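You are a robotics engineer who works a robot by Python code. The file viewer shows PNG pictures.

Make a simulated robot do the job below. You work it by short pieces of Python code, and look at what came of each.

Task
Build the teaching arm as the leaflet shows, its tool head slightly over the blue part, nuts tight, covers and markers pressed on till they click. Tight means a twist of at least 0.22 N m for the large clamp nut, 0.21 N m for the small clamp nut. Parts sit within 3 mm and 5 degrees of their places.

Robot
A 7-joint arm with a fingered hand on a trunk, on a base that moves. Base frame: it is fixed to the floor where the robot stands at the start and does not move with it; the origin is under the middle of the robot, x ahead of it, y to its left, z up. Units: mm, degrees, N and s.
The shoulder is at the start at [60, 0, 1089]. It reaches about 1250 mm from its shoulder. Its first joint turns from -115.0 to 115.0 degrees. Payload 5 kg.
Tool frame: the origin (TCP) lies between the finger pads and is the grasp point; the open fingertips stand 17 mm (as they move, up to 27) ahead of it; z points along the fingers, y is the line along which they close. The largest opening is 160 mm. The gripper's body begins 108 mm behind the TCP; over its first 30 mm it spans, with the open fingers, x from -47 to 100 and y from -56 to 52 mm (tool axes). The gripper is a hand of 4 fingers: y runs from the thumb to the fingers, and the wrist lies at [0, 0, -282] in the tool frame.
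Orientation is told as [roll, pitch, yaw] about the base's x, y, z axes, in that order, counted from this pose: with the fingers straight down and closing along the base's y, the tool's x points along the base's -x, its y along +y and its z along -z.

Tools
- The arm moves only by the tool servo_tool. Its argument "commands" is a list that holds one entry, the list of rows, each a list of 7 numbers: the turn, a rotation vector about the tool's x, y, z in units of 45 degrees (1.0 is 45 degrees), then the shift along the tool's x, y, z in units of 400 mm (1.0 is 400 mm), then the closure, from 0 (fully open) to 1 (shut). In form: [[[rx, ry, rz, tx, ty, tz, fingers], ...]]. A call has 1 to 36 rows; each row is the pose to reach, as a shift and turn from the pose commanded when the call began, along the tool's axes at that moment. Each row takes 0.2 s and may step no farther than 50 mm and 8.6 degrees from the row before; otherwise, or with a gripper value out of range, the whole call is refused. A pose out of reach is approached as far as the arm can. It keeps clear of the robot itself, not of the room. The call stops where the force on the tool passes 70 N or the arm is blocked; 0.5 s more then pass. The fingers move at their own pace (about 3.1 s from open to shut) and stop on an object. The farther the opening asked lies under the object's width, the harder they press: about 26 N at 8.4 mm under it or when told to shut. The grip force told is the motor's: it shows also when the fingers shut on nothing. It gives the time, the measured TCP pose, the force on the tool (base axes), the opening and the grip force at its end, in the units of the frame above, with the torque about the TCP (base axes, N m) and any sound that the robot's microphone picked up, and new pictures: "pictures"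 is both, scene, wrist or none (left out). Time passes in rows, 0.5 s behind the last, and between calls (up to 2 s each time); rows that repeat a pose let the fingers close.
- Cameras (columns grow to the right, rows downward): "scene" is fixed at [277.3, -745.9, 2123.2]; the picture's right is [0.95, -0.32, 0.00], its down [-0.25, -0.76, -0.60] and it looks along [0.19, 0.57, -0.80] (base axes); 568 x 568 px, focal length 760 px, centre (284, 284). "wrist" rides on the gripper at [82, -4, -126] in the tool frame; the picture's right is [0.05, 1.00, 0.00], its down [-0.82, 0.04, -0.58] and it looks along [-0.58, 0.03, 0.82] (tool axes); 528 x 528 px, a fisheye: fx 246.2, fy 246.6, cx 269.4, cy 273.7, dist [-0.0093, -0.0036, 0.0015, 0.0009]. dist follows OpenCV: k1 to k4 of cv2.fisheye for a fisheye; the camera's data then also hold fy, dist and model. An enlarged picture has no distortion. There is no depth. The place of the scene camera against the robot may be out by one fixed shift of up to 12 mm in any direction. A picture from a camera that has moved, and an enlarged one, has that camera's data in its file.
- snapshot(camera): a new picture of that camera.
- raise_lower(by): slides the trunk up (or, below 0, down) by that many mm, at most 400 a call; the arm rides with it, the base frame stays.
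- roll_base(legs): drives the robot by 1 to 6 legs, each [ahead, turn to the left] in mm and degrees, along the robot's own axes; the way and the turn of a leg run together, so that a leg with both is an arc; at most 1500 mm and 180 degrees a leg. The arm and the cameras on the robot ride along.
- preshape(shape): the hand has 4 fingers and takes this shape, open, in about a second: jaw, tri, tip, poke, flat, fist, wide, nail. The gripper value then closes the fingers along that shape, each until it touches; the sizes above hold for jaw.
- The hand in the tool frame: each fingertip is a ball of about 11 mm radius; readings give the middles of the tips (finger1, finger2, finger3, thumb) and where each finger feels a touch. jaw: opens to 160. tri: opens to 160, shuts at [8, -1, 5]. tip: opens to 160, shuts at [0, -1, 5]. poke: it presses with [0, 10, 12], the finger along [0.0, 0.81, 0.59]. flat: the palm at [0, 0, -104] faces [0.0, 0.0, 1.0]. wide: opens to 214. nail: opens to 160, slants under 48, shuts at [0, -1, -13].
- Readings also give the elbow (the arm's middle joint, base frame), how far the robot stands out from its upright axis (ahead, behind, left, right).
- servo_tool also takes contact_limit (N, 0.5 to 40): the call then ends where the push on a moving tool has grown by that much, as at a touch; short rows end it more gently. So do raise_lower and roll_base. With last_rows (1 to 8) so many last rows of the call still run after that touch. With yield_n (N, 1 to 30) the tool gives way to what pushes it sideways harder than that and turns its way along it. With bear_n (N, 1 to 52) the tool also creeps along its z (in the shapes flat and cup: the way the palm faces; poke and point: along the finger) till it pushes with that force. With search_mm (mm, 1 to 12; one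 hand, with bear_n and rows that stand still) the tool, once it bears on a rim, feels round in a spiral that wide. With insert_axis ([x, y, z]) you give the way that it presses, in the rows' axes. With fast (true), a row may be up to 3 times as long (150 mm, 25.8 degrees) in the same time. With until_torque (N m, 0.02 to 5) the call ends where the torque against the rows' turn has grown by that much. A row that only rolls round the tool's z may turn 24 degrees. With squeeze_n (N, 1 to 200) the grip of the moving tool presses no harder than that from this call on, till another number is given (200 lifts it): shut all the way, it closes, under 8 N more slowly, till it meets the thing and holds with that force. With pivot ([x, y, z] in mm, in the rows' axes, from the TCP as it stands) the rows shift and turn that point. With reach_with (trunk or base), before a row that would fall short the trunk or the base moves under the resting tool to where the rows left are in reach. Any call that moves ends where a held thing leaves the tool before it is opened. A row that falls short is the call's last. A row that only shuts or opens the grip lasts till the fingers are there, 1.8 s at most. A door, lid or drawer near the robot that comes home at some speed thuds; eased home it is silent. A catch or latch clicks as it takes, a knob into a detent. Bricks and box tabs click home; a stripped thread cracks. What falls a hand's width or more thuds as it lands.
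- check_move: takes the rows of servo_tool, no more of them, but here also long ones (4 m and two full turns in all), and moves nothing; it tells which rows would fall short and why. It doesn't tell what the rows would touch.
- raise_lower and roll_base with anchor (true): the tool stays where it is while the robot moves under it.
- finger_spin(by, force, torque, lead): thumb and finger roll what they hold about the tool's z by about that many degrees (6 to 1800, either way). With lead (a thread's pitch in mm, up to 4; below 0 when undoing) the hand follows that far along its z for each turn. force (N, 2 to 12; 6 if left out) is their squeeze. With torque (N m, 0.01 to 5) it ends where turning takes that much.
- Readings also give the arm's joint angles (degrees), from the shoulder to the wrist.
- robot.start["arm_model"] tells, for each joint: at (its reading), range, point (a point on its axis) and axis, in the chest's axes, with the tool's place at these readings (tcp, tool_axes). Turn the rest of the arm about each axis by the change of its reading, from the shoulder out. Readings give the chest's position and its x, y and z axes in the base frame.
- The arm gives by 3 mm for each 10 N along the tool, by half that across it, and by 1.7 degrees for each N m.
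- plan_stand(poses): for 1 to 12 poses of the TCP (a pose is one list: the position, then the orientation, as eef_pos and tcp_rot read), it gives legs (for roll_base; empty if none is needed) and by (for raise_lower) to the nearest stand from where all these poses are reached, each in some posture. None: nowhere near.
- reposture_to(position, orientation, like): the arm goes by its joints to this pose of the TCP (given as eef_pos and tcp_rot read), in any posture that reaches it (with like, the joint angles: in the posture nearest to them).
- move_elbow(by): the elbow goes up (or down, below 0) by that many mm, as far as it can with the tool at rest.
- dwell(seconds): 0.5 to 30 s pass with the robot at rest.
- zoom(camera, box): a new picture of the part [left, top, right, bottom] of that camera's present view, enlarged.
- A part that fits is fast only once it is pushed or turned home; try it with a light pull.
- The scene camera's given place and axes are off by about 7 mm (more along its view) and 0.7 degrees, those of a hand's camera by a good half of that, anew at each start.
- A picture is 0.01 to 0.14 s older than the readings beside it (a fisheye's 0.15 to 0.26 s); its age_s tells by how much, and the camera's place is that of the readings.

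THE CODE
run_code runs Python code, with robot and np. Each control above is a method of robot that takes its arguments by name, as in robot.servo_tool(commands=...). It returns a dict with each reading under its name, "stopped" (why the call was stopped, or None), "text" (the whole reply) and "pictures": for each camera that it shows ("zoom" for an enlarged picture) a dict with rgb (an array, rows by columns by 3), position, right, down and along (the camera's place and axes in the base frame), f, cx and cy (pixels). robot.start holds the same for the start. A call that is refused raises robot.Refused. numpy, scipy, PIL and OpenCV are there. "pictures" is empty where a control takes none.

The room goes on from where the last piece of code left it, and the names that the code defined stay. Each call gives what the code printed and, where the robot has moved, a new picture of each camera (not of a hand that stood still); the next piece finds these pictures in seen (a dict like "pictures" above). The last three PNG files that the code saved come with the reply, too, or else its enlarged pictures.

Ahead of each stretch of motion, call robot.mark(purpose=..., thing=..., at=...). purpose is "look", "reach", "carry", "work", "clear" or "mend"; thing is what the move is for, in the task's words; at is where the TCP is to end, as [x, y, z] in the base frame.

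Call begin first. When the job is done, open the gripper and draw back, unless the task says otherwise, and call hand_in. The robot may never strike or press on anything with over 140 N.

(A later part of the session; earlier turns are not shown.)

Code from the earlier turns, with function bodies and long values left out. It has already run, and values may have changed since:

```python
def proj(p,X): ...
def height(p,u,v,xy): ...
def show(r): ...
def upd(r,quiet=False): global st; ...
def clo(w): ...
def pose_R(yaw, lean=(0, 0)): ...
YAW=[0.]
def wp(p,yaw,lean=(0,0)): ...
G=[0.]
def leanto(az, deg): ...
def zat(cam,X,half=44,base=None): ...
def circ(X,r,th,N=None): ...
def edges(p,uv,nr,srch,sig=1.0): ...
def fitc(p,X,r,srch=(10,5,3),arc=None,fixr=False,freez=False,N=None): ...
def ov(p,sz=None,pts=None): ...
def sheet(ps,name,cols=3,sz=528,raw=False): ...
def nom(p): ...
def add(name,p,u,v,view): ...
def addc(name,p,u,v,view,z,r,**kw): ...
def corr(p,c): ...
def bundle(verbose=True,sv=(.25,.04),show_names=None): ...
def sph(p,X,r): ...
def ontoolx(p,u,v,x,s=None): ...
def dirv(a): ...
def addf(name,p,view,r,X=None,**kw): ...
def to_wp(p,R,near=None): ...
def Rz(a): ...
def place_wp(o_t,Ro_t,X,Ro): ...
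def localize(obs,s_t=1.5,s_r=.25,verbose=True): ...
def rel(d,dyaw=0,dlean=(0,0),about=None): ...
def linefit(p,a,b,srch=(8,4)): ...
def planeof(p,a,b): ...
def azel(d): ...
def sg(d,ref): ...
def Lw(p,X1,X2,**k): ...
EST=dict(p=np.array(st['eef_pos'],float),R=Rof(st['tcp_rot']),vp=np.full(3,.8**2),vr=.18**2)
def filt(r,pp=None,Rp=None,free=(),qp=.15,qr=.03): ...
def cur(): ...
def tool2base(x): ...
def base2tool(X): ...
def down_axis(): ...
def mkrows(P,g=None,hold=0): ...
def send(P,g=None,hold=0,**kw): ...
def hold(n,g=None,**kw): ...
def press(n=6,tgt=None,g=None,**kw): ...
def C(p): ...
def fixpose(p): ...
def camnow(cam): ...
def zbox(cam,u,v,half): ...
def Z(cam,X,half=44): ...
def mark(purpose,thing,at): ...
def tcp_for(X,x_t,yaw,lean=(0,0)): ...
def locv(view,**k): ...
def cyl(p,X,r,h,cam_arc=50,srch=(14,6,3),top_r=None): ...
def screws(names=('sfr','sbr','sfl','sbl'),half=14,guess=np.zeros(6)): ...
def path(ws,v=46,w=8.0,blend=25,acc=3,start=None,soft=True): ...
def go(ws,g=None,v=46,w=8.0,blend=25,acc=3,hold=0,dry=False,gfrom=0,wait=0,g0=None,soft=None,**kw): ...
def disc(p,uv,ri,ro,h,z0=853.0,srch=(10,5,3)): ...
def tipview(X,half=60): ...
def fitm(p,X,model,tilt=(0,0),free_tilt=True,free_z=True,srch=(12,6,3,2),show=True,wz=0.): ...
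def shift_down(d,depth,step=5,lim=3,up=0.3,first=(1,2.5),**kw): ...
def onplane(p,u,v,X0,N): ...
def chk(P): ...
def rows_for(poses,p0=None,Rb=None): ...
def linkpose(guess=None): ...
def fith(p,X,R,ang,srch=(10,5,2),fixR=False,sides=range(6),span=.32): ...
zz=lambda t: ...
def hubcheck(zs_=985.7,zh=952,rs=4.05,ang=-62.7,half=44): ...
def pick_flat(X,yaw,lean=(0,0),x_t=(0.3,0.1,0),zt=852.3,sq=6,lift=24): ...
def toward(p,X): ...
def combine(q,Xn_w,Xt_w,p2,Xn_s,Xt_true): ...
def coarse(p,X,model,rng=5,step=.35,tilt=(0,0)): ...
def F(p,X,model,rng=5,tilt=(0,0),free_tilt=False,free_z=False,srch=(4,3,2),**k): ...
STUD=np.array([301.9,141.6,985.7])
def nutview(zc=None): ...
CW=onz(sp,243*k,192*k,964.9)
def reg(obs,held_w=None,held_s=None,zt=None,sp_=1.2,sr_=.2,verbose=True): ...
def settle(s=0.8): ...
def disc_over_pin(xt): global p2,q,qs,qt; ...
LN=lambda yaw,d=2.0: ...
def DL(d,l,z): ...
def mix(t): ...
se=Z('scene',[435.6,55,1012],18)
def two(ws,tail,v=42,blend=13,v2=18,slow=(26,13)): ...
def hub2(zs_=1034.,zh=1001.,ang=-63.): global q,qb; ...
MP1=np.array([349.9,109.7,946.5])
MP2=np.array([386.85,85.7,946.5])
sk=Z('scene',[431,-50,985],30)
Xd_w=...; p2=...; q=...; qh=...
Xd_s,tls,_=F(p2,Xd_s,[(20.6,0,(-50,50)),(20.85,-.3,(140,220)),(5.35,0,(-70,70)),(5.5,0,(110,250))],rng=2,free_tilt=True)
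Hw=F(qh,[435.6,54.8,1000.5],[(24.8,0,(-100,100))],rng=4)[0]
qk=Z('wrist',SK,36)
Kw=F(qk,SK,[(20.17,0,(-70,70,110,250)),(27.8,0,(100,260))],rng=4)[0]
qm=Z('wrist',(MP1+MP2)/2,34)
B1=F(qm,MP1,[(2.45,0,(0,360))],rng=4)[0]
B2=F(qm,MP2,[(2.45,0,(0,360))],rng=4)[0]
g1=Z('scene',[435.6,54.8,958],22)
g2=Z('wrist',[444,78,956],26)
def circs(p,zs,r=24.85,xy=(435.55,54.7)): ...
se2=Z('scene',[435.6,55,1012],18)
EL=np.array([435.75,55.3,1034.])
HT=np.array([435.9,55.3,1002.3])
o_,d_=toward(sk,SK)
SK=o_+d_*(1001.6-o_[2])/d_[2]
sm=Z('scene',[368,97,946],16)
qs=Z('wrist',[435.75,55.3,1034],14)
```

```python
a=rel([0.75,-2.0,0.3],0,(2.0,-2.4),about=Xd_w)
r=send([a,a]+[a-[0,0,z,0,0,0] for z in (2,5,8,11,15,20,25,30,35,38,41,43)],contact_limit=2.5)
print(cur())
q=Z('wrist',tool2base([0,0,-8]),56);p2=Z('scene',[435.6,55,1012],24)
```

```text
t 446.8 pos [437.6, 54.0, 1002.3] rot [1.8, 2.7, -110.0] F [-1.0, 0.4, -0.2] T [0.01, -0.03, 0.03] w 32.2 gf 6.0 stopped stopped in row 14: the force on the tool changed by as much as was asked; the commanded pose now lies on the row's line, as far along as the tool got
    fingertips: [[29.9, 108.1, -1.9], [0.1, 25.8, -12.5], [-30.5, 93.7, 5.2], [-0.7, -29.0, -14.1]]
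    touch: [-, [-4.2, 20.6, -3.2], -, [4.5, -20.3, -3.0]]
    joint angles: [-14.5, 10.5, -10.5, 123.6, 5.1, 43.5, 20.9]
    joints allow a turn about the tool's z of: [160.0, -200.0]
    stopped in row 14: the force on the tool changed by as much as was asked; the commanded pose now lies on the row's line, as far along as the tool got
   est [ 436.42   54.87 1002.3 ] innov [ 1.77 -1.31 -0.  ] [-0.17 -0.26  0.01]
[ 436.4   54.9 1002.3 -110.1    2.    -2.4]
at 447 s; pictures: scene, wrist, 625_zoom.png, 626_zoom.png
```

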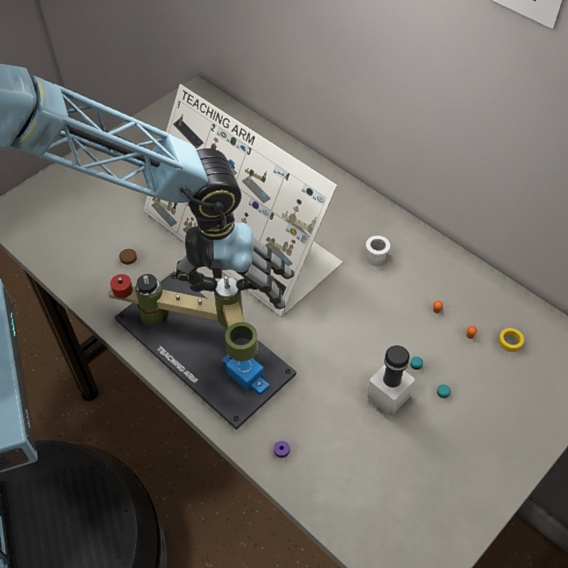

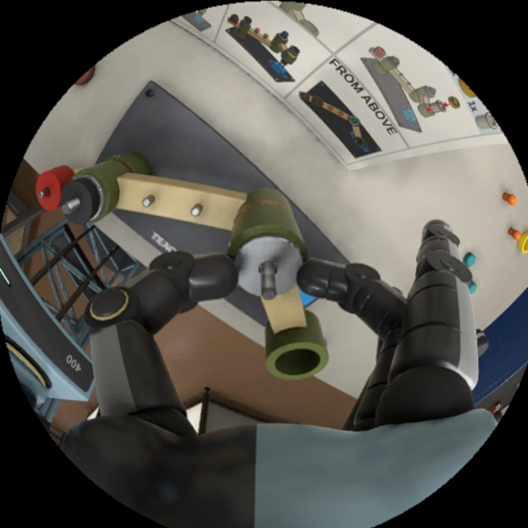

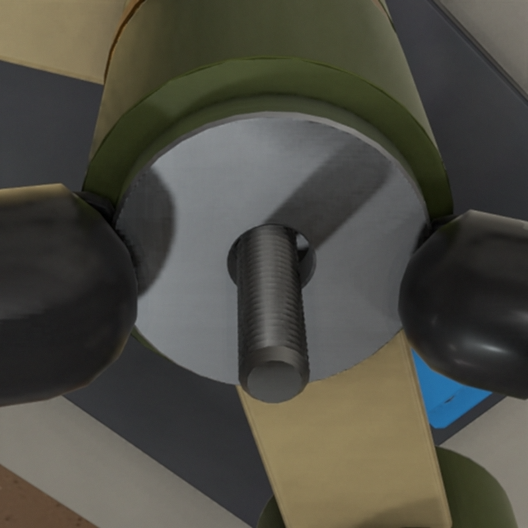

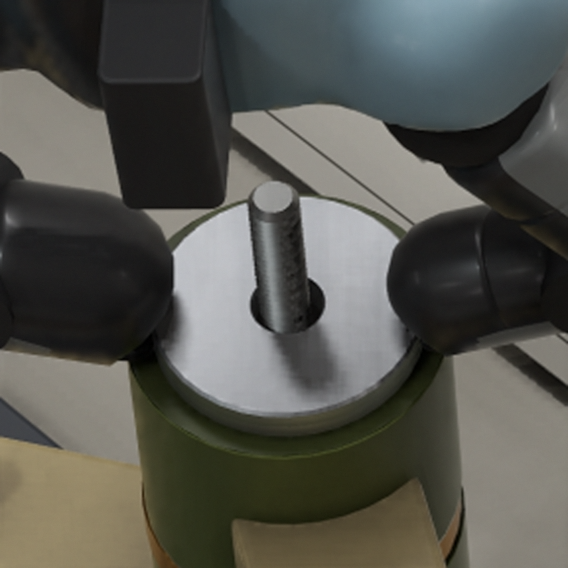

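```python
c=cur()
mark('clear','washer',c+[0,0,55,0,0,0])
r=hold(1,clo(40))
PU=np.array([448.4,-212.2,864.7])
mark('reach','small clamp nut',[PU[0],PU[1],849])
e=tcp_for([PU[0],PU[1],882],(0.3,-0.3,0),-110)
ws=[c+[0,0,56,0,-1.5,1.8],wp([442,-70,1055],-110),wp([e[0],e[1]+6,1000],-110),e+[0,0,50,0,0,0],e]
P=path(ws,v=42,blend=12,acc=2.5);print(np.round(P,0))
r=send(P,[clo(40)]*4+[clo(34)]*(len(P)-4));settle(.6)
q=Z('wrist',PU,32)
O=fitc(q,PU,13.8,srch=(14,6,3));I=fitc(q,O[0],4.4,srch=(6,3,2));print(O,I)
sheet([q],'z1.png',1)
```

```text
t 448.4 pos [437.6, 54.1, 1002.2] rot [1.8, 2.7, -110.0] F [0.7, -0.3, 0.6] T [0.03, 0.0, 0.0] w 39.1 gf 0.0 stopped None
    mean force: [-0.08, 0.04, 0.45]
    fingertips: [[29.5, 116.6, -7.7], [0.7, 30.4, -12.0], [-30.6, 123.5, -14.1], [-0.3, -32.7, -15.0]]
    joint angles: [-14.5, 10.5, -10.5, 123.6, 5.2, 43.5, 20.9]
    joints allow a turn about the tool's z of: [160.0, -200.0]
[[ 436.   55. 1019. -110.    2.   -2.]
 [ 437.   52. 1052. -110.    1.   -1.]
 [ 438.   12. 1057. -110.    0.   -0.]
 [ 440.  -29. 1056. -110.    0.   -0.]
 [ 442.  -71. 1053. -110.    0.   -0.]
 [ 444. -110. 1039. -110.    0.   -0.]
 [ 446. -148. 1024. -110.    0.    0.]
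 [ 448. -186. 1008. -110.    0.    0.]
 [ 449. -209.  976. -110.    0.    0.]
 [ 449. -212.  935. -110.    0.    0.]
 [ 449. -213.  905. -110.    0.    0.]
 [ 449. -213.  890. -110.    0.    0.]
 [ 449. -213.  884. -110.    0.    0.]
 [ 449. -213.  882. -110.    0.    0.]
 [ 449. -213.  882. -110.    0.    0.]]
t 451.8 pos [451.2, -214.1, 881.1] rot [0.1, -0.1, -110.0] F [0.4, 1.4, 0.5] T [0.01, 0.04, 0.0] w 34.5 gf 0.2 stopped None
    fingertips: [[29.7, 122.8, -11.9], [-0.4, 27.1, -11.6], [-29.9, 124.8, -15.3], [-0.4, -29.5, -13.7]]
    joint angles: [9.7, 27.4, -15.8, 118.5, 12.3, 35.5, -13.6]
    joints allow a turn about the tool's z of: [230.0, -230.0]
   est [ 449.79 -213.29  881.46] innov [ 2.62 -1.52 -0.9 ] [-0.13 -0.06  0.  ]
   est [ 450.23 -213.52  881.36] innov [ 1.31 -0.71 -0.26] [-0.09 -0.04  0.  ]
(array([ 449.2, -210.9,  864.7]), np.float64(14.007673372845296), np.float64(0.85)) (array([ 449.2, -210.9,  864.7]), np.float64(4.401609404855), np.float64(1.0))
at 452 s; pictures: scene, wrist, z1.png
```

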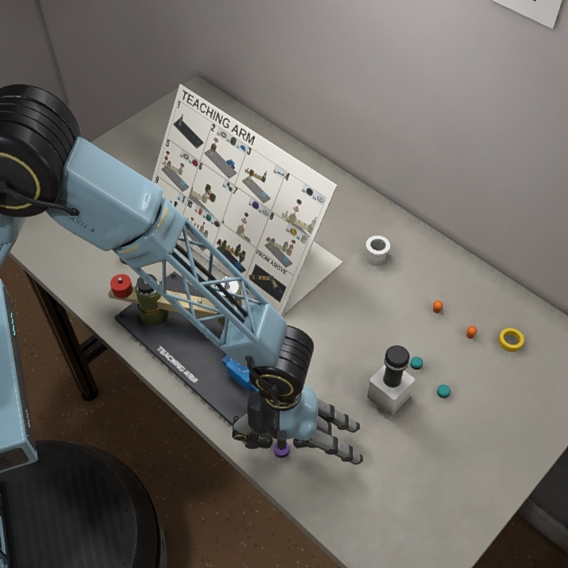

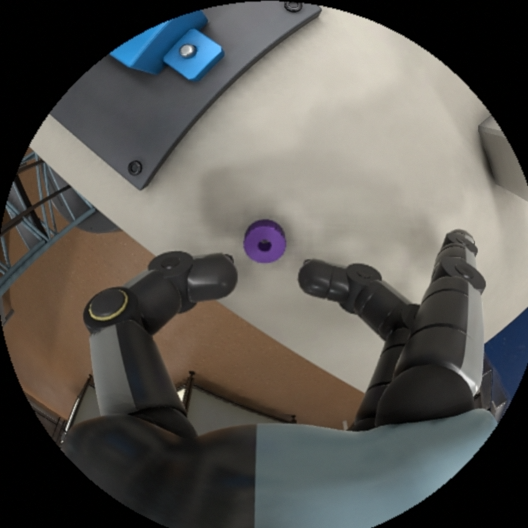

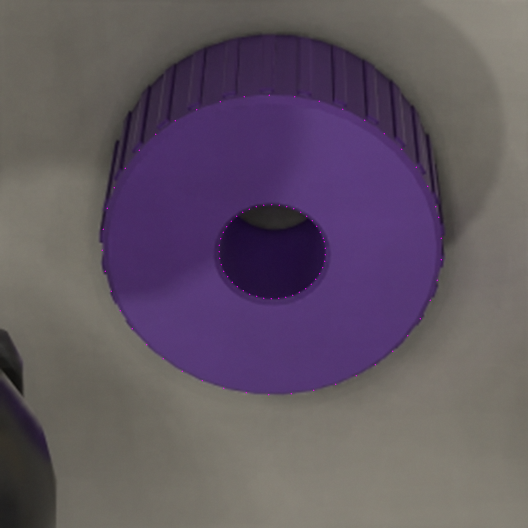

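```python
def pick_low(X,yaw,x_t=(0.3,-0.7,0),sq=8,lean=(0,0),ztop=872):
    e=tcp_for([X[0],X[1],ztop],x_t,yaw,lean)
    zs=list(np.arange(ztop-4,855,-4))+[853,850.5,848,846]
    r=send(np.vstack([path([e],v=6,acc=1,soft=False),[e-[0,0,ztop-z,0,0,0] for z in zs]]),contact_limit=3)
    p0=EST['p'].copy();R0_=EST['R'].copy()
    if not r['stopped']: print('no touch');return r
    r=send([cur()]*2,[G[0],1],bear_n=3,squeeze_n=sq)
    EST.update(p=p0-[0,0,.9],R=R0_);return r
PN=[(13.75,0,(-60,60)),(14.0,-.3,(125,235)),(4.4,0,(0,360))]
r=pick_low(I[0],-110)
q=Z('wrist',tool2base([0,0,-12]),40)
Xd,tl,_=F(q,tool2base([0,0,-16]),PN,rng=3,free_z=True,free_tilt=True)
sheet([q],'z1.png',1)
```

```text
t 455.3 pos [449.7, -211.4, 848.6] rot [0.1, -0.1, -110.0] F [-0.1, -0.4, 2.5] T [-0.02, 0.07, -0.01] w 33.8 gf 0.0 stopped stopped in row 10: the force on the tool changed by as much as was asked; the commanded pose now lies on the row's line, as far along as the tool got
    fingertips: [[29.7, 122.8, -11.9], [-0.4, 27.1, -11.6], [-29.9, 124.8, -15.3], [-0.3, -29.0, -13.5]]
    touch: [-, [1.2, 20.7, -0.4], -, [-0.7, -29.0, -1.3]]
    joint angles: [10.5, 30.2, -14.4, 119.4, 13.6, 31.9, -14.4]
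    joints allow a turn about the tool's z of: [230.0, -230.0]
    stopped in row 10: the force on the tool changed by as much as was asked; the commanded pose now lies on the row's line, as far along as the tool got
   est [ 449.76 -211.4   848.6 ] innov [-0.08 -0.   -0.  ] [-0.13 -0.06  0.  ]
t 456.2 pos [449.7, -211.4, 848.9] rot [0.1, -0.1, -110.0] F [-0.1, 0.0, 1.4] T [0.02, -0.01, 0.03] w 25.2 gf 8.1 stopped None
    mean force: [0.08, 0.09, 3.25]
    fingertips: [[29.5, 121.1, -10.3], [0.0, 21.5, -10.7], [-29.7, 123.7, -15.5], [-0.5, -25.5, -13.5]]
    touch: [-, [0.1, 14.8, -7.8], -, [-1.1, -16.6, -10.7]]
    joint angles: [10.5, 30.2, -14.4, 119.4, 13.6, 31.9, -14.4]
    joints allow a turn about the tool's z of: [230.0, -230.0]
   est [ 449.75 -211.4   848.9 ] innov [-0.06 -0.    0.3 ] [-0.1  -0.05  0.  ]
  fit [ 450.04 -211.88  864.38] tilt [-0.53  0.28] q 0.95 tool [ -0.36   0.43 -16.68]
at 456 s; pictures: scene, wrist, z1.png
```

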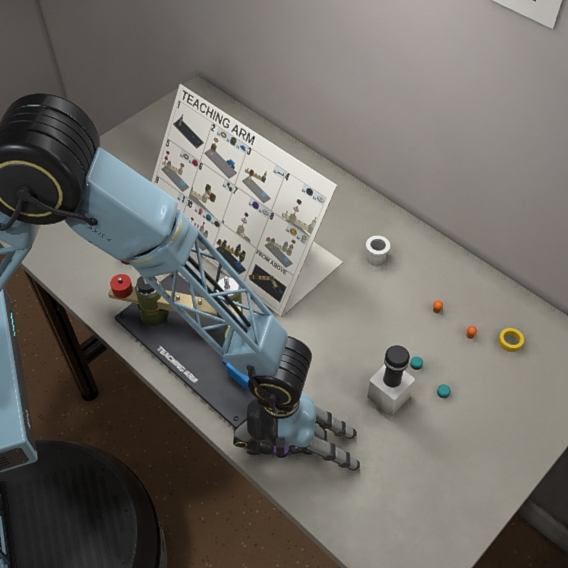

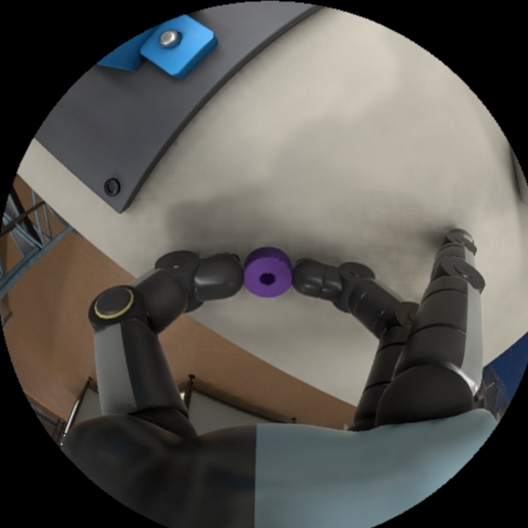

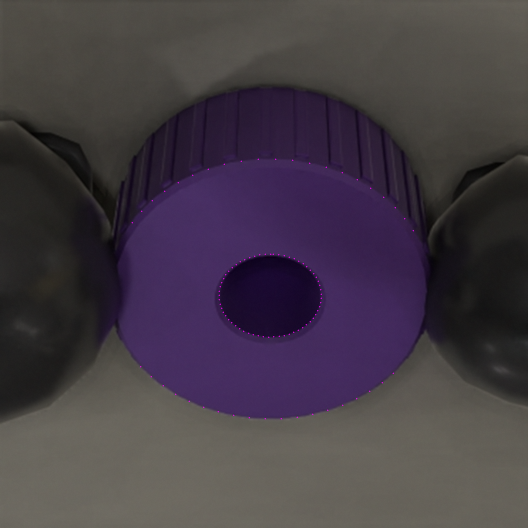

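```python
c=cur();mark('carry','small clamp nut',[EL[0],EL[1],1012])
r=send([c+[0,0,z,0,0,0] for z in (2,5,9,15,22,24,24)])
q=Z('wrist',tool2base([0,0,-12]),40)
Xd,tl,_=F(q,tool2base([0,0,-16]),PN,rng=3,free_z=True,free_tilt=True)
sheet([q],'z1.png',1)
```

```text
t 457.9 pos [449.0, -212.0, 871.4] rot [0.1, -0.1, -110.0] F [0.9, 0.0, -0.2] T [0.01, 0.03, -0.01] w 23.8 gf 8.0 stopped None
    fingertips: [[30.6, 106.7, -0.8], [0.6, 21.4, -11.8], [-30.9, 94.9, 3.9], [-0.3, -25.2, -14.7]]
    touch: [-, [0.4, 12.6, -12.3], -, [-1.1, -14.4, -14.3]]
    joint angles: [9.8, 28.1, -15.2, 119.1, 12.6, 34.3, -13.5]
    joints allow a turn about the tool's z of: [230.0, -230.0]
   est [ 449.6  -211.53  871.55] innov [-0.76 -0.6  -0.3 ] [-0.1  -0.05  0.  ]
  fit [ 449.05 -211.83  888.93] tilt [-0.46  0.58] q 0.96 tool [ -0.48  -0.4  -17.38]
at 458 s; pictures: scene, wrist, z1.png
```

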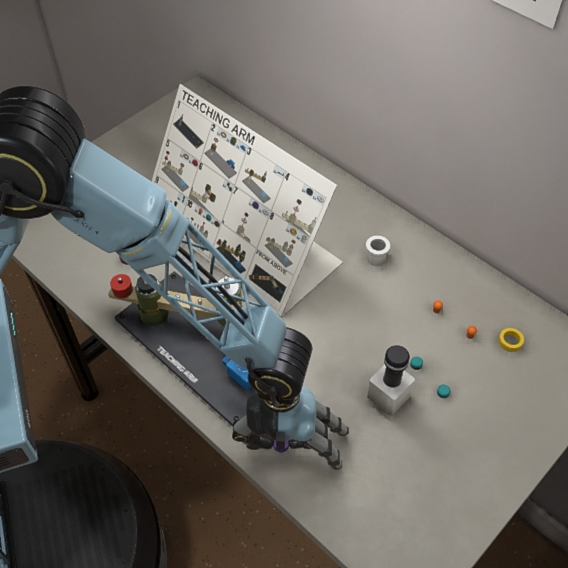

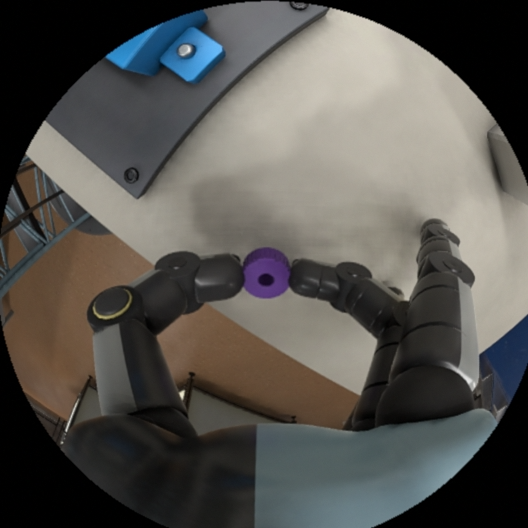

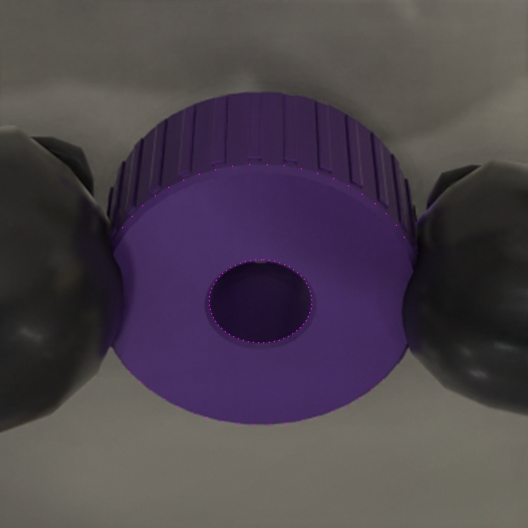

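```python
c=cur();xt=base2tool(Xd)
e=tcp_for([EL[0],EL[1]-.5,1034+7+12.4],xt,-110,(0.4,-0.5))
ws=[c+[0,0,95,0,0,0],wp([445,-130,1040],-110),wp([e[0],e[1]-25,1062],-110,e[4:]),e+[0,0,16,0,0,0],e]
P=path(ws,v=36,blend=12,acc=5);print(np.round(P,0))
r=send(P)
def regpts():
    """wrist sightings of the fixed features round the elbow"""
    global qh,qk,qm
    qh=Z('wrist',HT,40);Hw=F(qh,HT,[(24.8,0,(-100,100))],rng=4)[0]
    qk=Z('wrist',SK,36);Kw=F(qk,SK,[(20.17,0,(-70,70,110,250)),(27.8,0,(100,260))],rng=4)[0]
    qm=Z('wrist',(MP1+MP2)/2,34);B1=F(qm,MP1,[(2.45,0,(0,360))],rng=4)[0];B2=F(qm,MP2,[(2.45,0,(0,360))],rng=4)[0]
    return [(qh,Hw,HT,.25),(qk,Kw,SK,.6),(qm,B1,MP1,.5),(qm,B2,MP2,.5)]
MP1=np.array([350.3,110.2,946.5]);MP2=np.array([387.15,86.3,946.5])
if not r['stopped']:
    settle(.9)
    q=Z('wrist',tool2base([0,0,-8]),48);p2=Z('scene',[435.6,55,1040],18)
    Xd_w,tl,_=F(q,tool2base(xt),PN,rng=2,free_z=True,free_tilt=True)
    Xd_s,_,_=F(p2,Xd_w,[(13.75,0,(-50,50)),(14,-.3,(140,220)),(4.4,0,(0,360))],rng=5)
    ob=regpts()
    x=reg(ob,(q,Xd_w),(p2,Xd_s),zt=1.5)
    sheet([q,p2,qh],'z1.png',3,sz=600)
```

```text
[[ 450. -212.  878. -110.   -0.   -0.]
 [ 450. -212.  892. -110.   -0.   -0.]
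 [ 450. -212.  913. -110.   -0.   -0.]
 [ 450. -211.  940. -110.   -0.   -0.]
 [ 449. -203.  973. -110.   -0.   -0.]
 [ 448. -178.  997. -110.   -0.   -0.]
 [ 446. -153. 1019. -110.   -0.   -0.]
 [ 445. -125. 1039. -110.    0.   -0.]
 [ 443.  -91. 1045. -110.    0.   -0.]
 [ 441.  -57. 1050. -110.    0.   -0.]
 [ 439.  -23. 1055. -110.    0.   -0.]
 [ 437.   11. 1059. -110.    0.   -0.]
 [ 436.   44. 1055. -110.    0.   -0.]
 [ 436.   54. 1043. -110.    0.   -0.]
 [ 436.   55. 1038. -110.    0.   -0.]
 [ 436.   55. 1036. -110.    0.   -0.]
 [ 436.   55. 1036. -110.    0.   -0.]]
t 461.7 pos [434.3, 54.3, 1036.9] rot [0.2, 0.4, -110.0] F [-0.1, -0.1, 0.2] T [0.02, -0.06, -0.02] w 23.8 gf 8.7 stopped None
    fingertips: [[30.6, 106.7, -0.8], [0.6, 21.4, -11.8], [-29.6, 94.0, 4.8], [-0.3, -25.2, -14.7]]
    touch: [-, [0.1, 13.5, -12.1], -, [-0.4, -14.9, -14.1]]
    joint angles: [-13.9, 9.0, -8.7, 120.3, 2.1, 50.5, 24.2]
    joints allow a turn about the tool's z of: [150.0, -200.0]
   est [ 435.58   54.86 1036.46] innov [-2.14 -0.94  0.87] [-0.09  0.18 -0.  ]
   est [ 435.19   54.66 1036.65] innov [-1.28 -0.66  0.54] [-0.07  0.13 -0.  ]
  fit [ 434.45   53.83 1053.39] tilt [-0.59  0.43] q 0.95 tool [ -0.89  -0.33 -16.75]
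  fit [ 433.23   53.82 1053.39] tilt [0. 0.] q 0.89 tool [ -1.31  -1.47 -16.76]
  fit [ 436.5    53.14 1002.3 ] tilt [0. 0.] q 0.78 tool [-1.27  1.59 34.34]
  fit [ 430.9   -53.41 1001.6 ] tilt [0. 0.] q 0.91 tool [-103.31   32.76   34.33]
  fit [350.38 109.16 946.5 ] tilt [0. 0.] q 0.96 tool [ 21.45 -98.77  89.85]
  fit [387.47  85.07 946.5 ] tilt [0. 0.] q 0.98 tool [ 11.49 -55.67  89.98]
  pose corr [-0.91  1.22 -1.67 -0.03 -0.02  0.06] held [ 433.53   55.07 1051.74] +- [0.17 0.23 0.31] chi2 4.7
  res [0.6 0.4 0.4 0.5 0.1 0.2]
at 463 s; pictures: scene, wrist, z1.png
```

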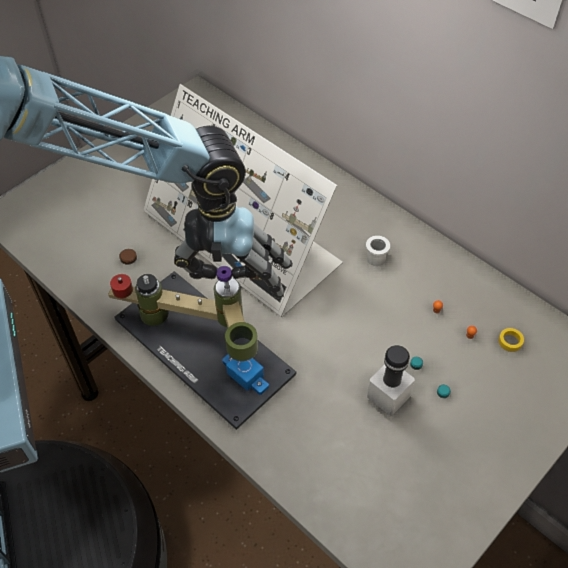

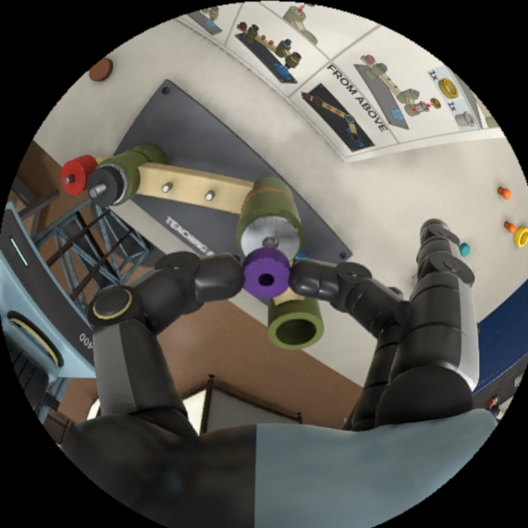

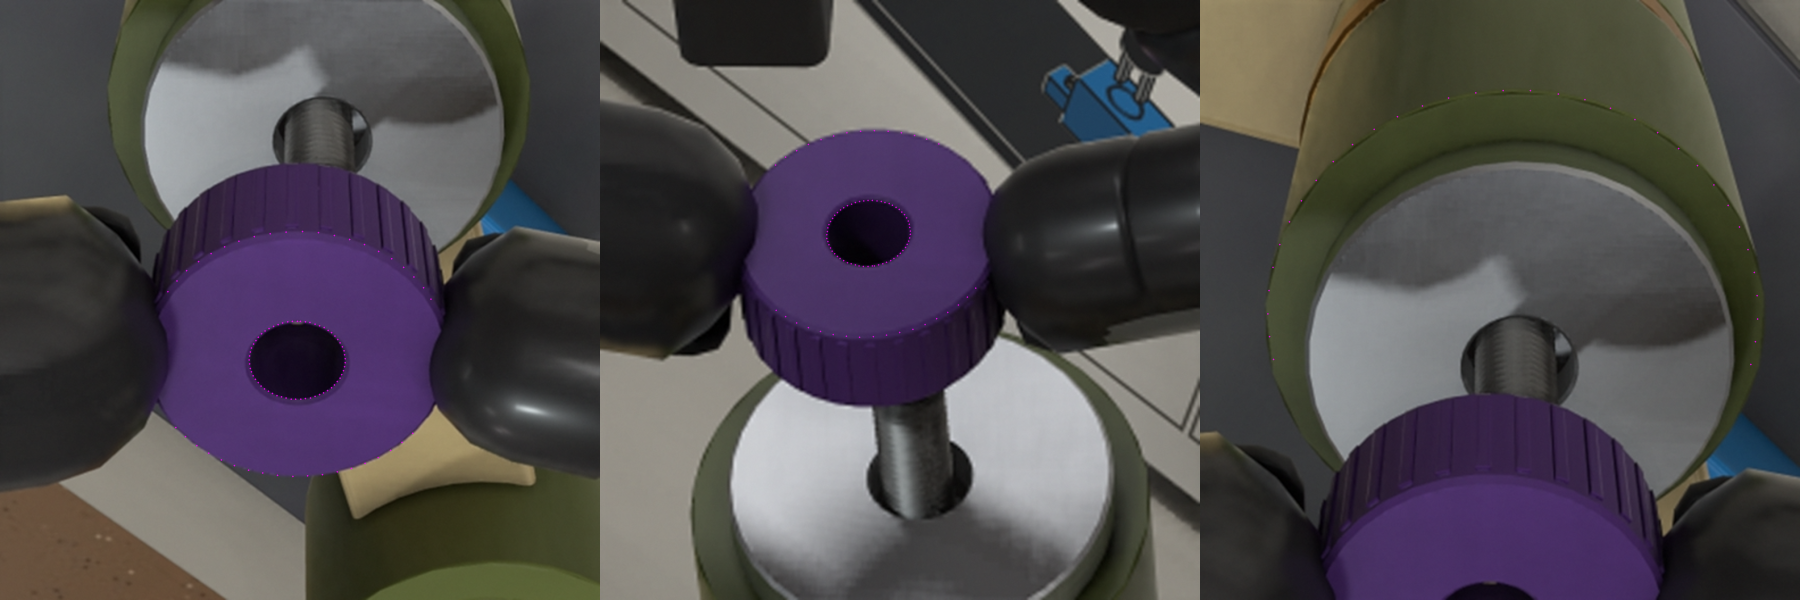

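```python
a=rel([2.22,0.25,0.3],0,(0.5,-0.4),about=Xd_w)
r=send([a,a]+[a-[0,0,z,0,0,0] for z in (1,2.5,4.5,7,10,14,18,21,24,27,30)],contact_limit=2.5)
print(cur())
q=Z('wrist',tool2base([0,0,-10]),48);p2=Z('scene',[435.6,55,1018],18)
```

```text
t 465.8 pos [436.9, 55.7, 1010.1] rot [0.2, 0.8, -110.0] F [-0.1, 0.1, 0.0] T [-0.01, 0.02, 0.02] w 23.9 gf 8.0 stopped stopped in row 13: the force on the tool changed by as much as was asked; the commanded pose now lies on the row's line, as far along as the tool got
    fingertips: [[30.6, 106.7, -0.8], [0.0, 21.0, -13.5], [-29.6, 94.0, 4.8], [-0.3, -25.2, -14.7]]
    touch: [-, [0.0, 12.3, -12.9], -, [-1.2, -14.1, -14.6]]
    joint angles: [-13.4, 11.0, -8.6, 121.5, 3.2, 47.1, 23.1]
    joints allow a turn about the tool's z of: [210.0, -200.0]
    stopped in row 13: the force on the tool changed by as much as was asked; the commanded pose now lies on the row's line, as far along as the tool got
   est [ 437.36   55.22 1010.1 ] innov [-0.62  0.65 -0.01] [-0.18  0.37  0.  ]
[ 437.4   55.2 1010.1 -110.     0.8   -0.8]
at 466 s; pictures: scene, wrist, 649_zoom.png, 650_zoom.png
```

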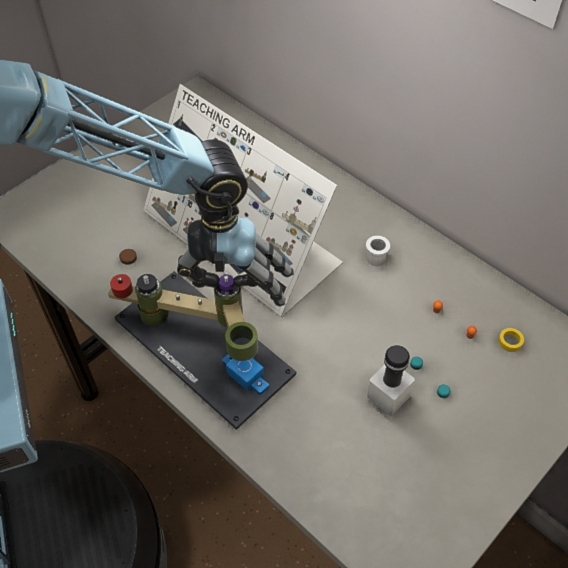

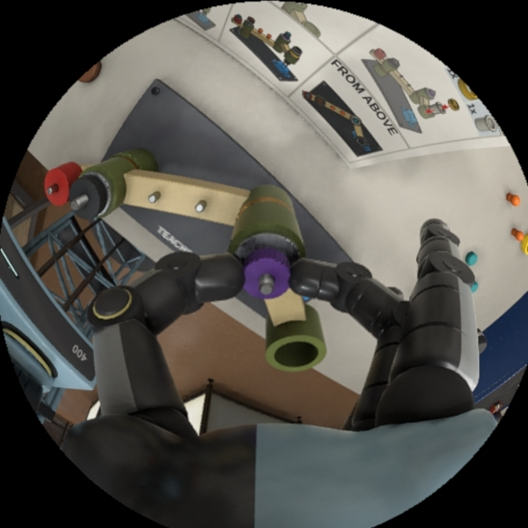

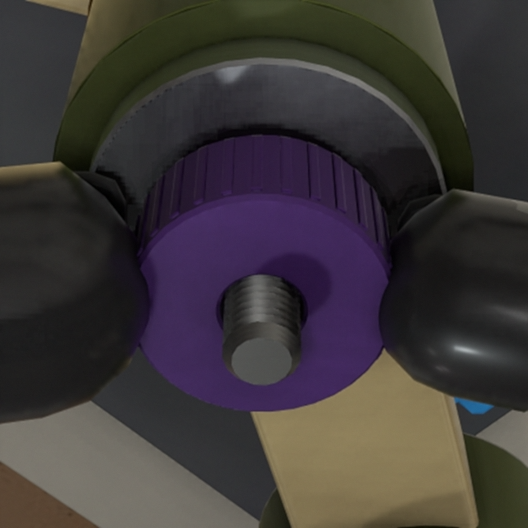

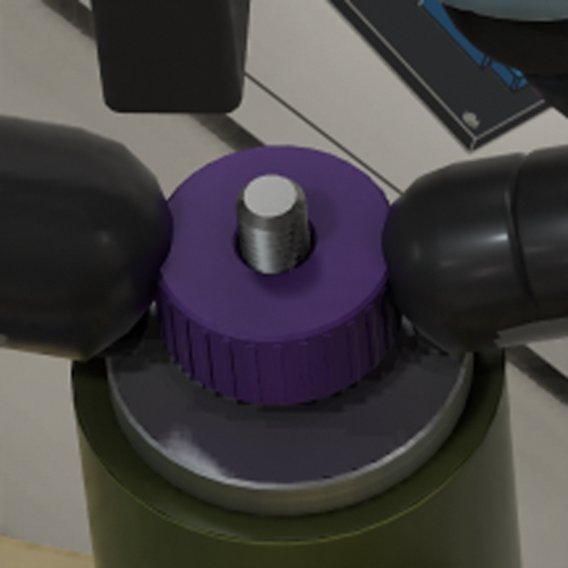

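```python
mark('work','small clamp nut',[437,55,1005])
def nut2():
    global q,p2
    q=Z('wrist',tool2base([0,0,-10]),48);p2=Z('scene',[435.6,55,1016],18)
    Xs=F(p2,[435.75,55.3,1022],[(13.75,0,(-50,50)),(14,-.3,(140,220)),(4.4,0,(-70,70))],rng=5)[0]
    St=F(p2,EL,[(3.05,0,(0,360))],rng=2)[0]
    o_,d_=toward(p2,Xs);print('nut top z',o_[2]+d_[2]*(St[1]-o_[1])/d_[1])
nut2()
r=robot.finger_spin(by=1080,lead=1.25,torque=0.06,force=6)
show(r);upd(r,True);filt(r);G[0]=clo(r['grip_width'])
nut2()
```

```text
fit [ 436.56   58.01 1022.  ] tilt [0. 0.] q 0.71 tool [  2.56  -1.62 -11.87]
  fit [ 436.16   55.75 1034.  ] tilt [0. 0.] q 1.0 tool [  0.52  -1.13 -23.9 ]
nut top z 1025.0369782842006
t 492.5 pos [433.8, 56.1, 1013.0] rot [0.4, 1.1, -145.6] F [0.2, -0.2, 0.6] T [-0.09, -0.01, 0.06] w 32.2 gf 0.1 stopped the twist at the wrist rose to the torque asked for
    mean force: [-0.27, 0.29, 0.89]
    fingertips: [[29.8, 97.0, 4.3], [0.2, 26.6, -11.4], [-29.6, 97.1, 3.6], [0.2, -29.7, -14.2]]
    touch: [-, -, [-34.3, 93.9, 11.4], -]
    joint angles: [-16.3, 10.3, -11.4, 122.2, 2.9, 46.5, 59.0]
    fingers rolled: 131.0
    strokes: 4
    stopped: the twist at the wrist rose to the torque asked for
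  fit [ 437.53   59.19 1022.  ] tilt [0. 0.] q 0.61 tool [ 5.   -0.38 -8.91]
  fit [ 436.73   55.21 1034.  ] tilt [0. 0.] q 0.43 tool [  2.32   2.54 -20.94]
nut top z 1027.3253535145889
at 493 s; pictures: scene, wrist, 653_zoom.png, 655_zoom.png, 656_zoom.png
```

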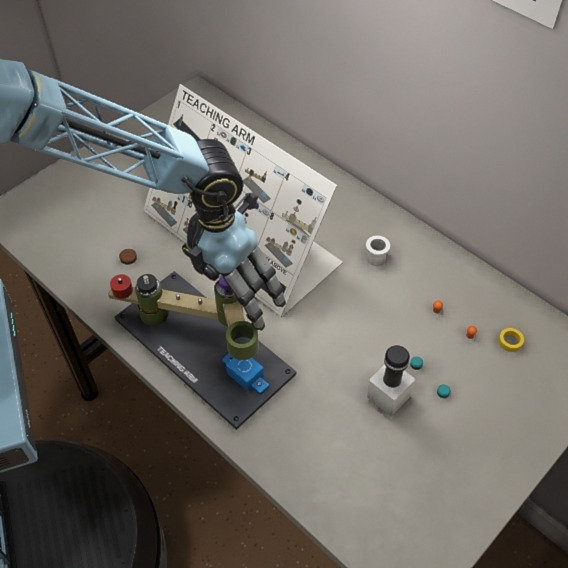

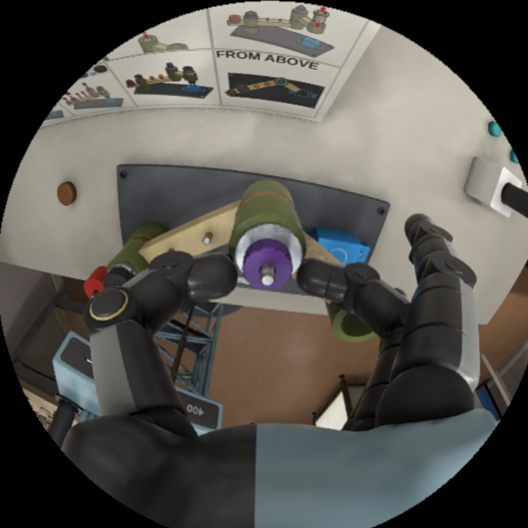

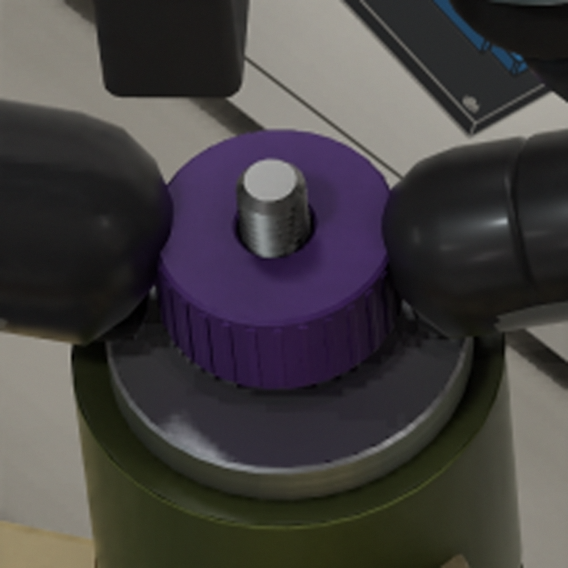

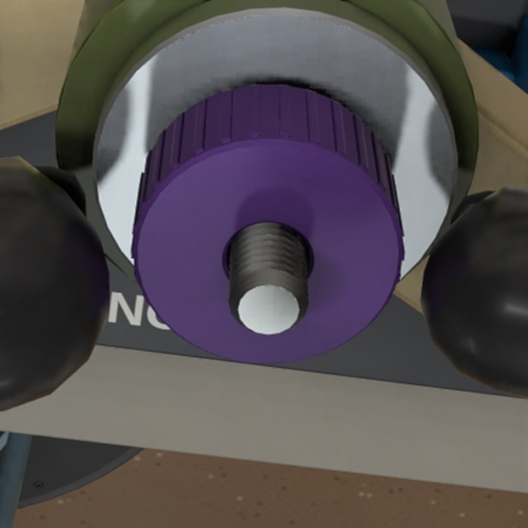

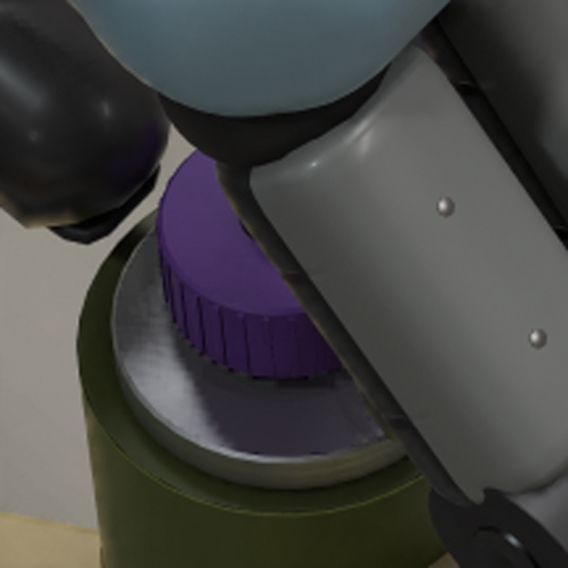

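```python
YAW[0]=-145.6
c=cur();print(c)
St=F(q,EL,[(3.05,0,(0,360))],rng=5)[0]
lnT=leanto(160,2.0)
mark('mend','small clamp nut',[436,55.5,1024])
e=tcp_for([436.3,55.7,1034],(-0.4,0.2,0),-110,lnT)
r=go([c+[0,0,9,0,0,0],e],v=10,w=8,acc=1.5,blend=3)
r=robot.preshape(shape='tip');upd(r,True);G[0]=0
r=hold(2,clo(38))
q=Z('wrist',[436,55.5,1020],48);p2=Z('scene',[435.6,55,1016],18)
St_s=F(p2,EL,[(3.05,0,(0,360))],rng=2)[0]
St=F(q,EL,[(3.05,0,(0,360))],rng=5)[0]
Nw=F(q,[St[0],St[1],1024.6],[(13.75,0,(-60,60)),(14.0,-.3,(125,235))],rng=3)[0]
Ns=F(p2,[St_s[0],St_s[1],1024.6],[(13.75,0,(-50,50)),(14,-.3,(140,220)),(4.4,0,(-70,70))],rng=3)[0]
sheet([q,p2],'z1.png',2,sz=600)
```

```text
[ 433.8   56.1 1013.  -145.6    0.3   -1.1]
  fit [ 435.05   56.74 1034.  ] tilt [0. 0.] q 1.0 tool [  1.8    0.32 -20.97]
t 494.4 pos [436.9, 55.0, 1032.9] rot [1.9, 0.1, -109.8] F [0.3, -0.1, -0.3] T [0.0, 0.0, -0.02] w 31.8 gf 0.1 stopped None
    fingertips: [[30.0, 124.6, -14.8], [0.2, 26.6, -11.4], [-30.6, 123.5, -16.1], [0.5, -29.4, -13.1]]
    joint angles: [-13.0, 8.7, -7.3, 121.1, 0.6, 48.5, 25.6]
    joints allow a turn about the tool's z of: [150.0, -200.0]
   est [ 436.58   55.56 1033.44] innov [ 0.65 -1.14 -1.09] [0.13 0.06 0.2 ]
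t 498.8 pos [436.7, 55.0, 1032.9] rot [1.9, 0.2, -110.0] F [-0.1, 0.1, 0.1] T [-0.01, 0.01, 0.03] w 38.3 gf 0.1 stopped None
    mean force: [0.03, 0.04, 0.14]
    fingertips: [[30.0, 125.3, -14.7], [0.4, 29.2, 6.0], [-29.9, 124.3, -14.5], [0.0, -32.4, 3.4]]
    joint angles: [-13.0, 8.7, -7.4, 121.1, 0.6, 48.5, 25.6]
    joints allow a turn about the tool's z of: [150.0, -200.0]
  fit [ 437.28   57.45 1034.  ] tilt [0. 0.] q 1.0 tool [ 2.01  0.04 -0.56]
  fit [ 436.99   55.34 1034.  ] tilt [0. 0.] q 0.95 tool [-0.06  0.48 -0.55]
  fit [ 436.95   55.22 1024.6 ] tilt [0. 0.] q 0.55 tool [-0.2   0.16  8.85]
  fit [ 437.22   57.59 1024.6 ] tilt [0. 0.] q 0.97 tool [ 2.12 -0.39  8.83]
at 499 s; pictures: scene, wrist, z1.png
```

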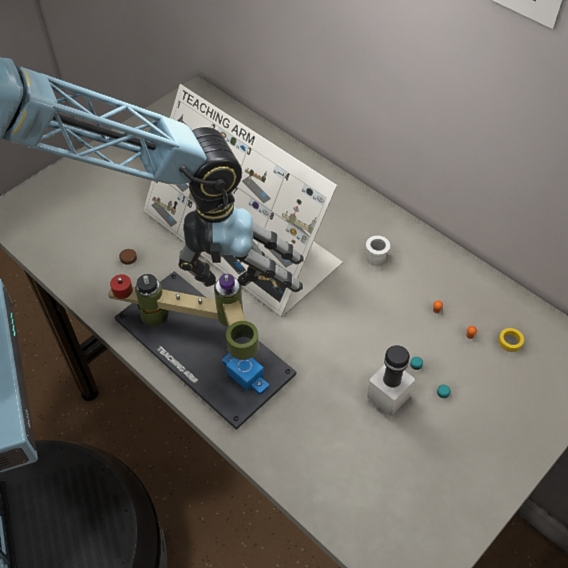

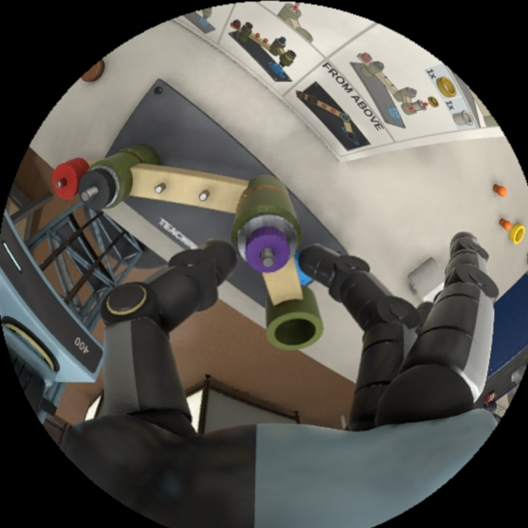

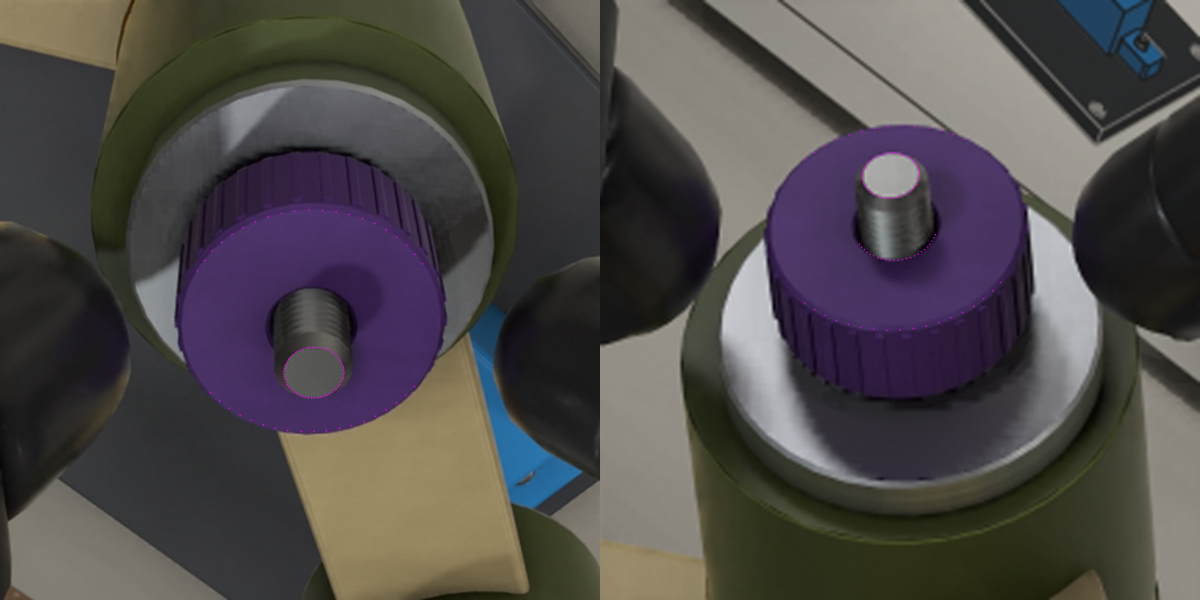

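```python
def survey():
    global sv1,sv2,sv3,sv4
    sv1=Z('scene',[432,-50,885],60)
    print('blue',F(sv1,[431.6,-49.8,898.2],[(12.1,0,(0,360))],rng=4)[0] if False else fitc(sv1,[431.6,-49.8,898.2],12,srch=(8,4,2)))
    for n,X in (('sbr',[509.2,-69.2,866.2]),('sfr',[388.6,-131.4,866.2]),('sfl',[239.6,157.8,866.2]),('sbl',[360.1,219.8,866.2])):
        p=Z('scene',X,10);print(n,X,fitc(p,X,4.3,srch=(20,8,3)))
    sv2=Z('scene',[280,157,975],28)
    print('main',F(sv2,STUD,[(3.95,0,(0,360))],rng=4)[0],'cw',F(sv2,CW,[(2.4,0,(0,360))],rng=4)[0])
    sv3=Z('scene',SK,28);print('socket',F(sv3,SK,[(20.17,0,(-70,70,110,250)),(27.8,0,(-60,60))],rng=6)[0])
    sv4=Z('scene',[368,97,946],16);print(F(sv4,MP1,[(2.45,0,(0,360))],rng=4)[0],F(sv4,MP2,[(2.45,0,(0,360))],rng=4)[0])
    sheet([sv1,sv2,sv3,sv4],'z1.png',2)
survey()
```

```text
blue (array([431.5, -49.9, 898.2]), np.float64(11.51060624009103), np.float64(0.975))
sbr [509.2, -69.2, 866.2] (array([508.2, -69.8, 866.2]), np.float64(3.8392184211079923), np.float64(0.5833333333333334))
sfr [388.6, -131.4, 866.2] (array([ 387.4, -132. ,  866.2]), np.float64(3.867713389240707), np.float64(0.5166666666666667))
sfl [239.6, 157.8, 866.2] (array([239.4, 157.9, 866.2]), np.float64(4.719831789359223), np.float64(0.8583333333333333))
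sbl [360.1, 219.8, 866.2] (array([359.2, 218.7, 866.2]), np.float64(4.358670380301787), np.float64(0.525))
  fit [301.78 141.76 985.7 ] tilt [0. 0.] q 1.0 tool [  35.13 -157.62   42.43]
  fit [254.76 170.4  964.9 ] tilt [0. 0.] q 0.86 tool [  46.04 -212.26   61.39]
main [301.8 141.8 985.7] cw [254.8 170.4 964.9]
  fit [ 432.72  -47.93 1001.6 ] tilt [0. 0.] q 1.0 tool [-98.65  30.49  32.8 ]
socket [ 432.7  -47.9 1001.6]
  fit [350.89 111.27 946.5 ] tilt [0. 0.] q 0.79 tool [  23.14 -102.44   83.52]
  fit [388.05  87.83 946.5 ] tilt [0. 0.] q 0.84 tool [ 13.75 -59.55  84.97]
[350.9 111.3 946.5] [388.   87.8 946.5]
at 499 s; pictures: z1.png
```

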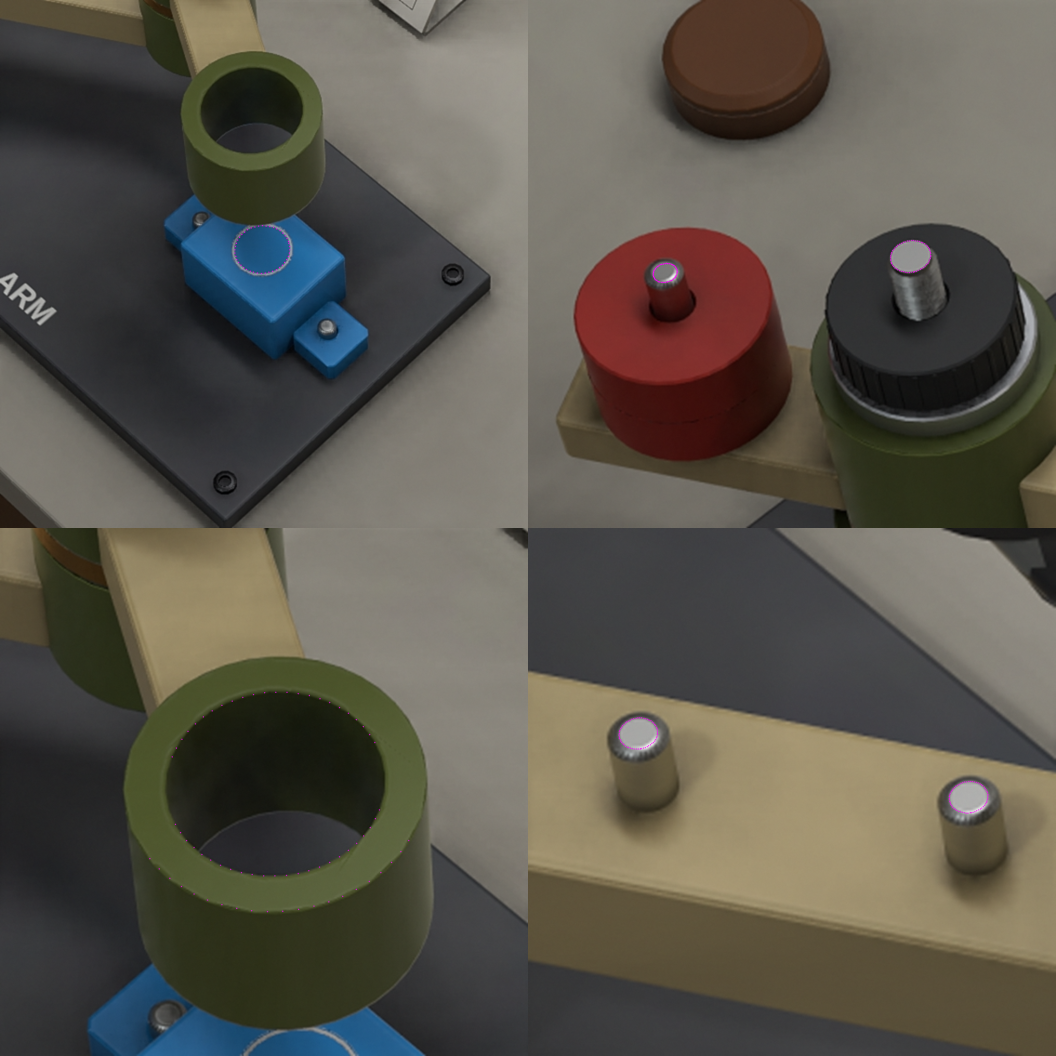

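```python
Xc=np.array([St[0]+.2,St[1]+.6,0])
e=tcp_for([Xc[0],Xc[1],1018.5],(-0.3,-0.3,5),-110,lnT)
r=send([e+[0,0,z,0,0,0] for z in (7,4.5,2.5,1,-.5,-2,-3.5)],clo(32),contact_limit=2)
print(cur(),e)
```

```text
t 500.6 pos [437.9, 56.7, 1019.8] rot [1.8, 0.2, -110.0] F [-0.7, -0.1, 0.8] T [0.0, 0.04, 0.01] w 31.7 gf 0.1 stopped None
    fingertips: [[30.3, 123.1, -14.4], [0.1, 26.8, 6.0], [-30.0, 122.2, -13.1], [-0.6, -28.6, 3.8]]
    touch: [-, [-1.2, 19.6, 13.7], -, [0.9, -20.1, 12.0]]
    joint angles: [-13.0, 9.7, -7.2, 121.7, 0.8, 47.0, 25.6]
    joints allow a turn about the tool's z of: [150.0, -200.0]
   est [ 437.59   56.37 1019.93] innov [ 0.48  0.52 -0.21] [0.26 0.12 0.  ]
[ 437.6   56.4 1019.9 -110.    -0.6   -1.8] [ 437.4   56.2 1023.5 -110.    -0.7   -1.9]
at 501 s; pictures: scene, wrist
```

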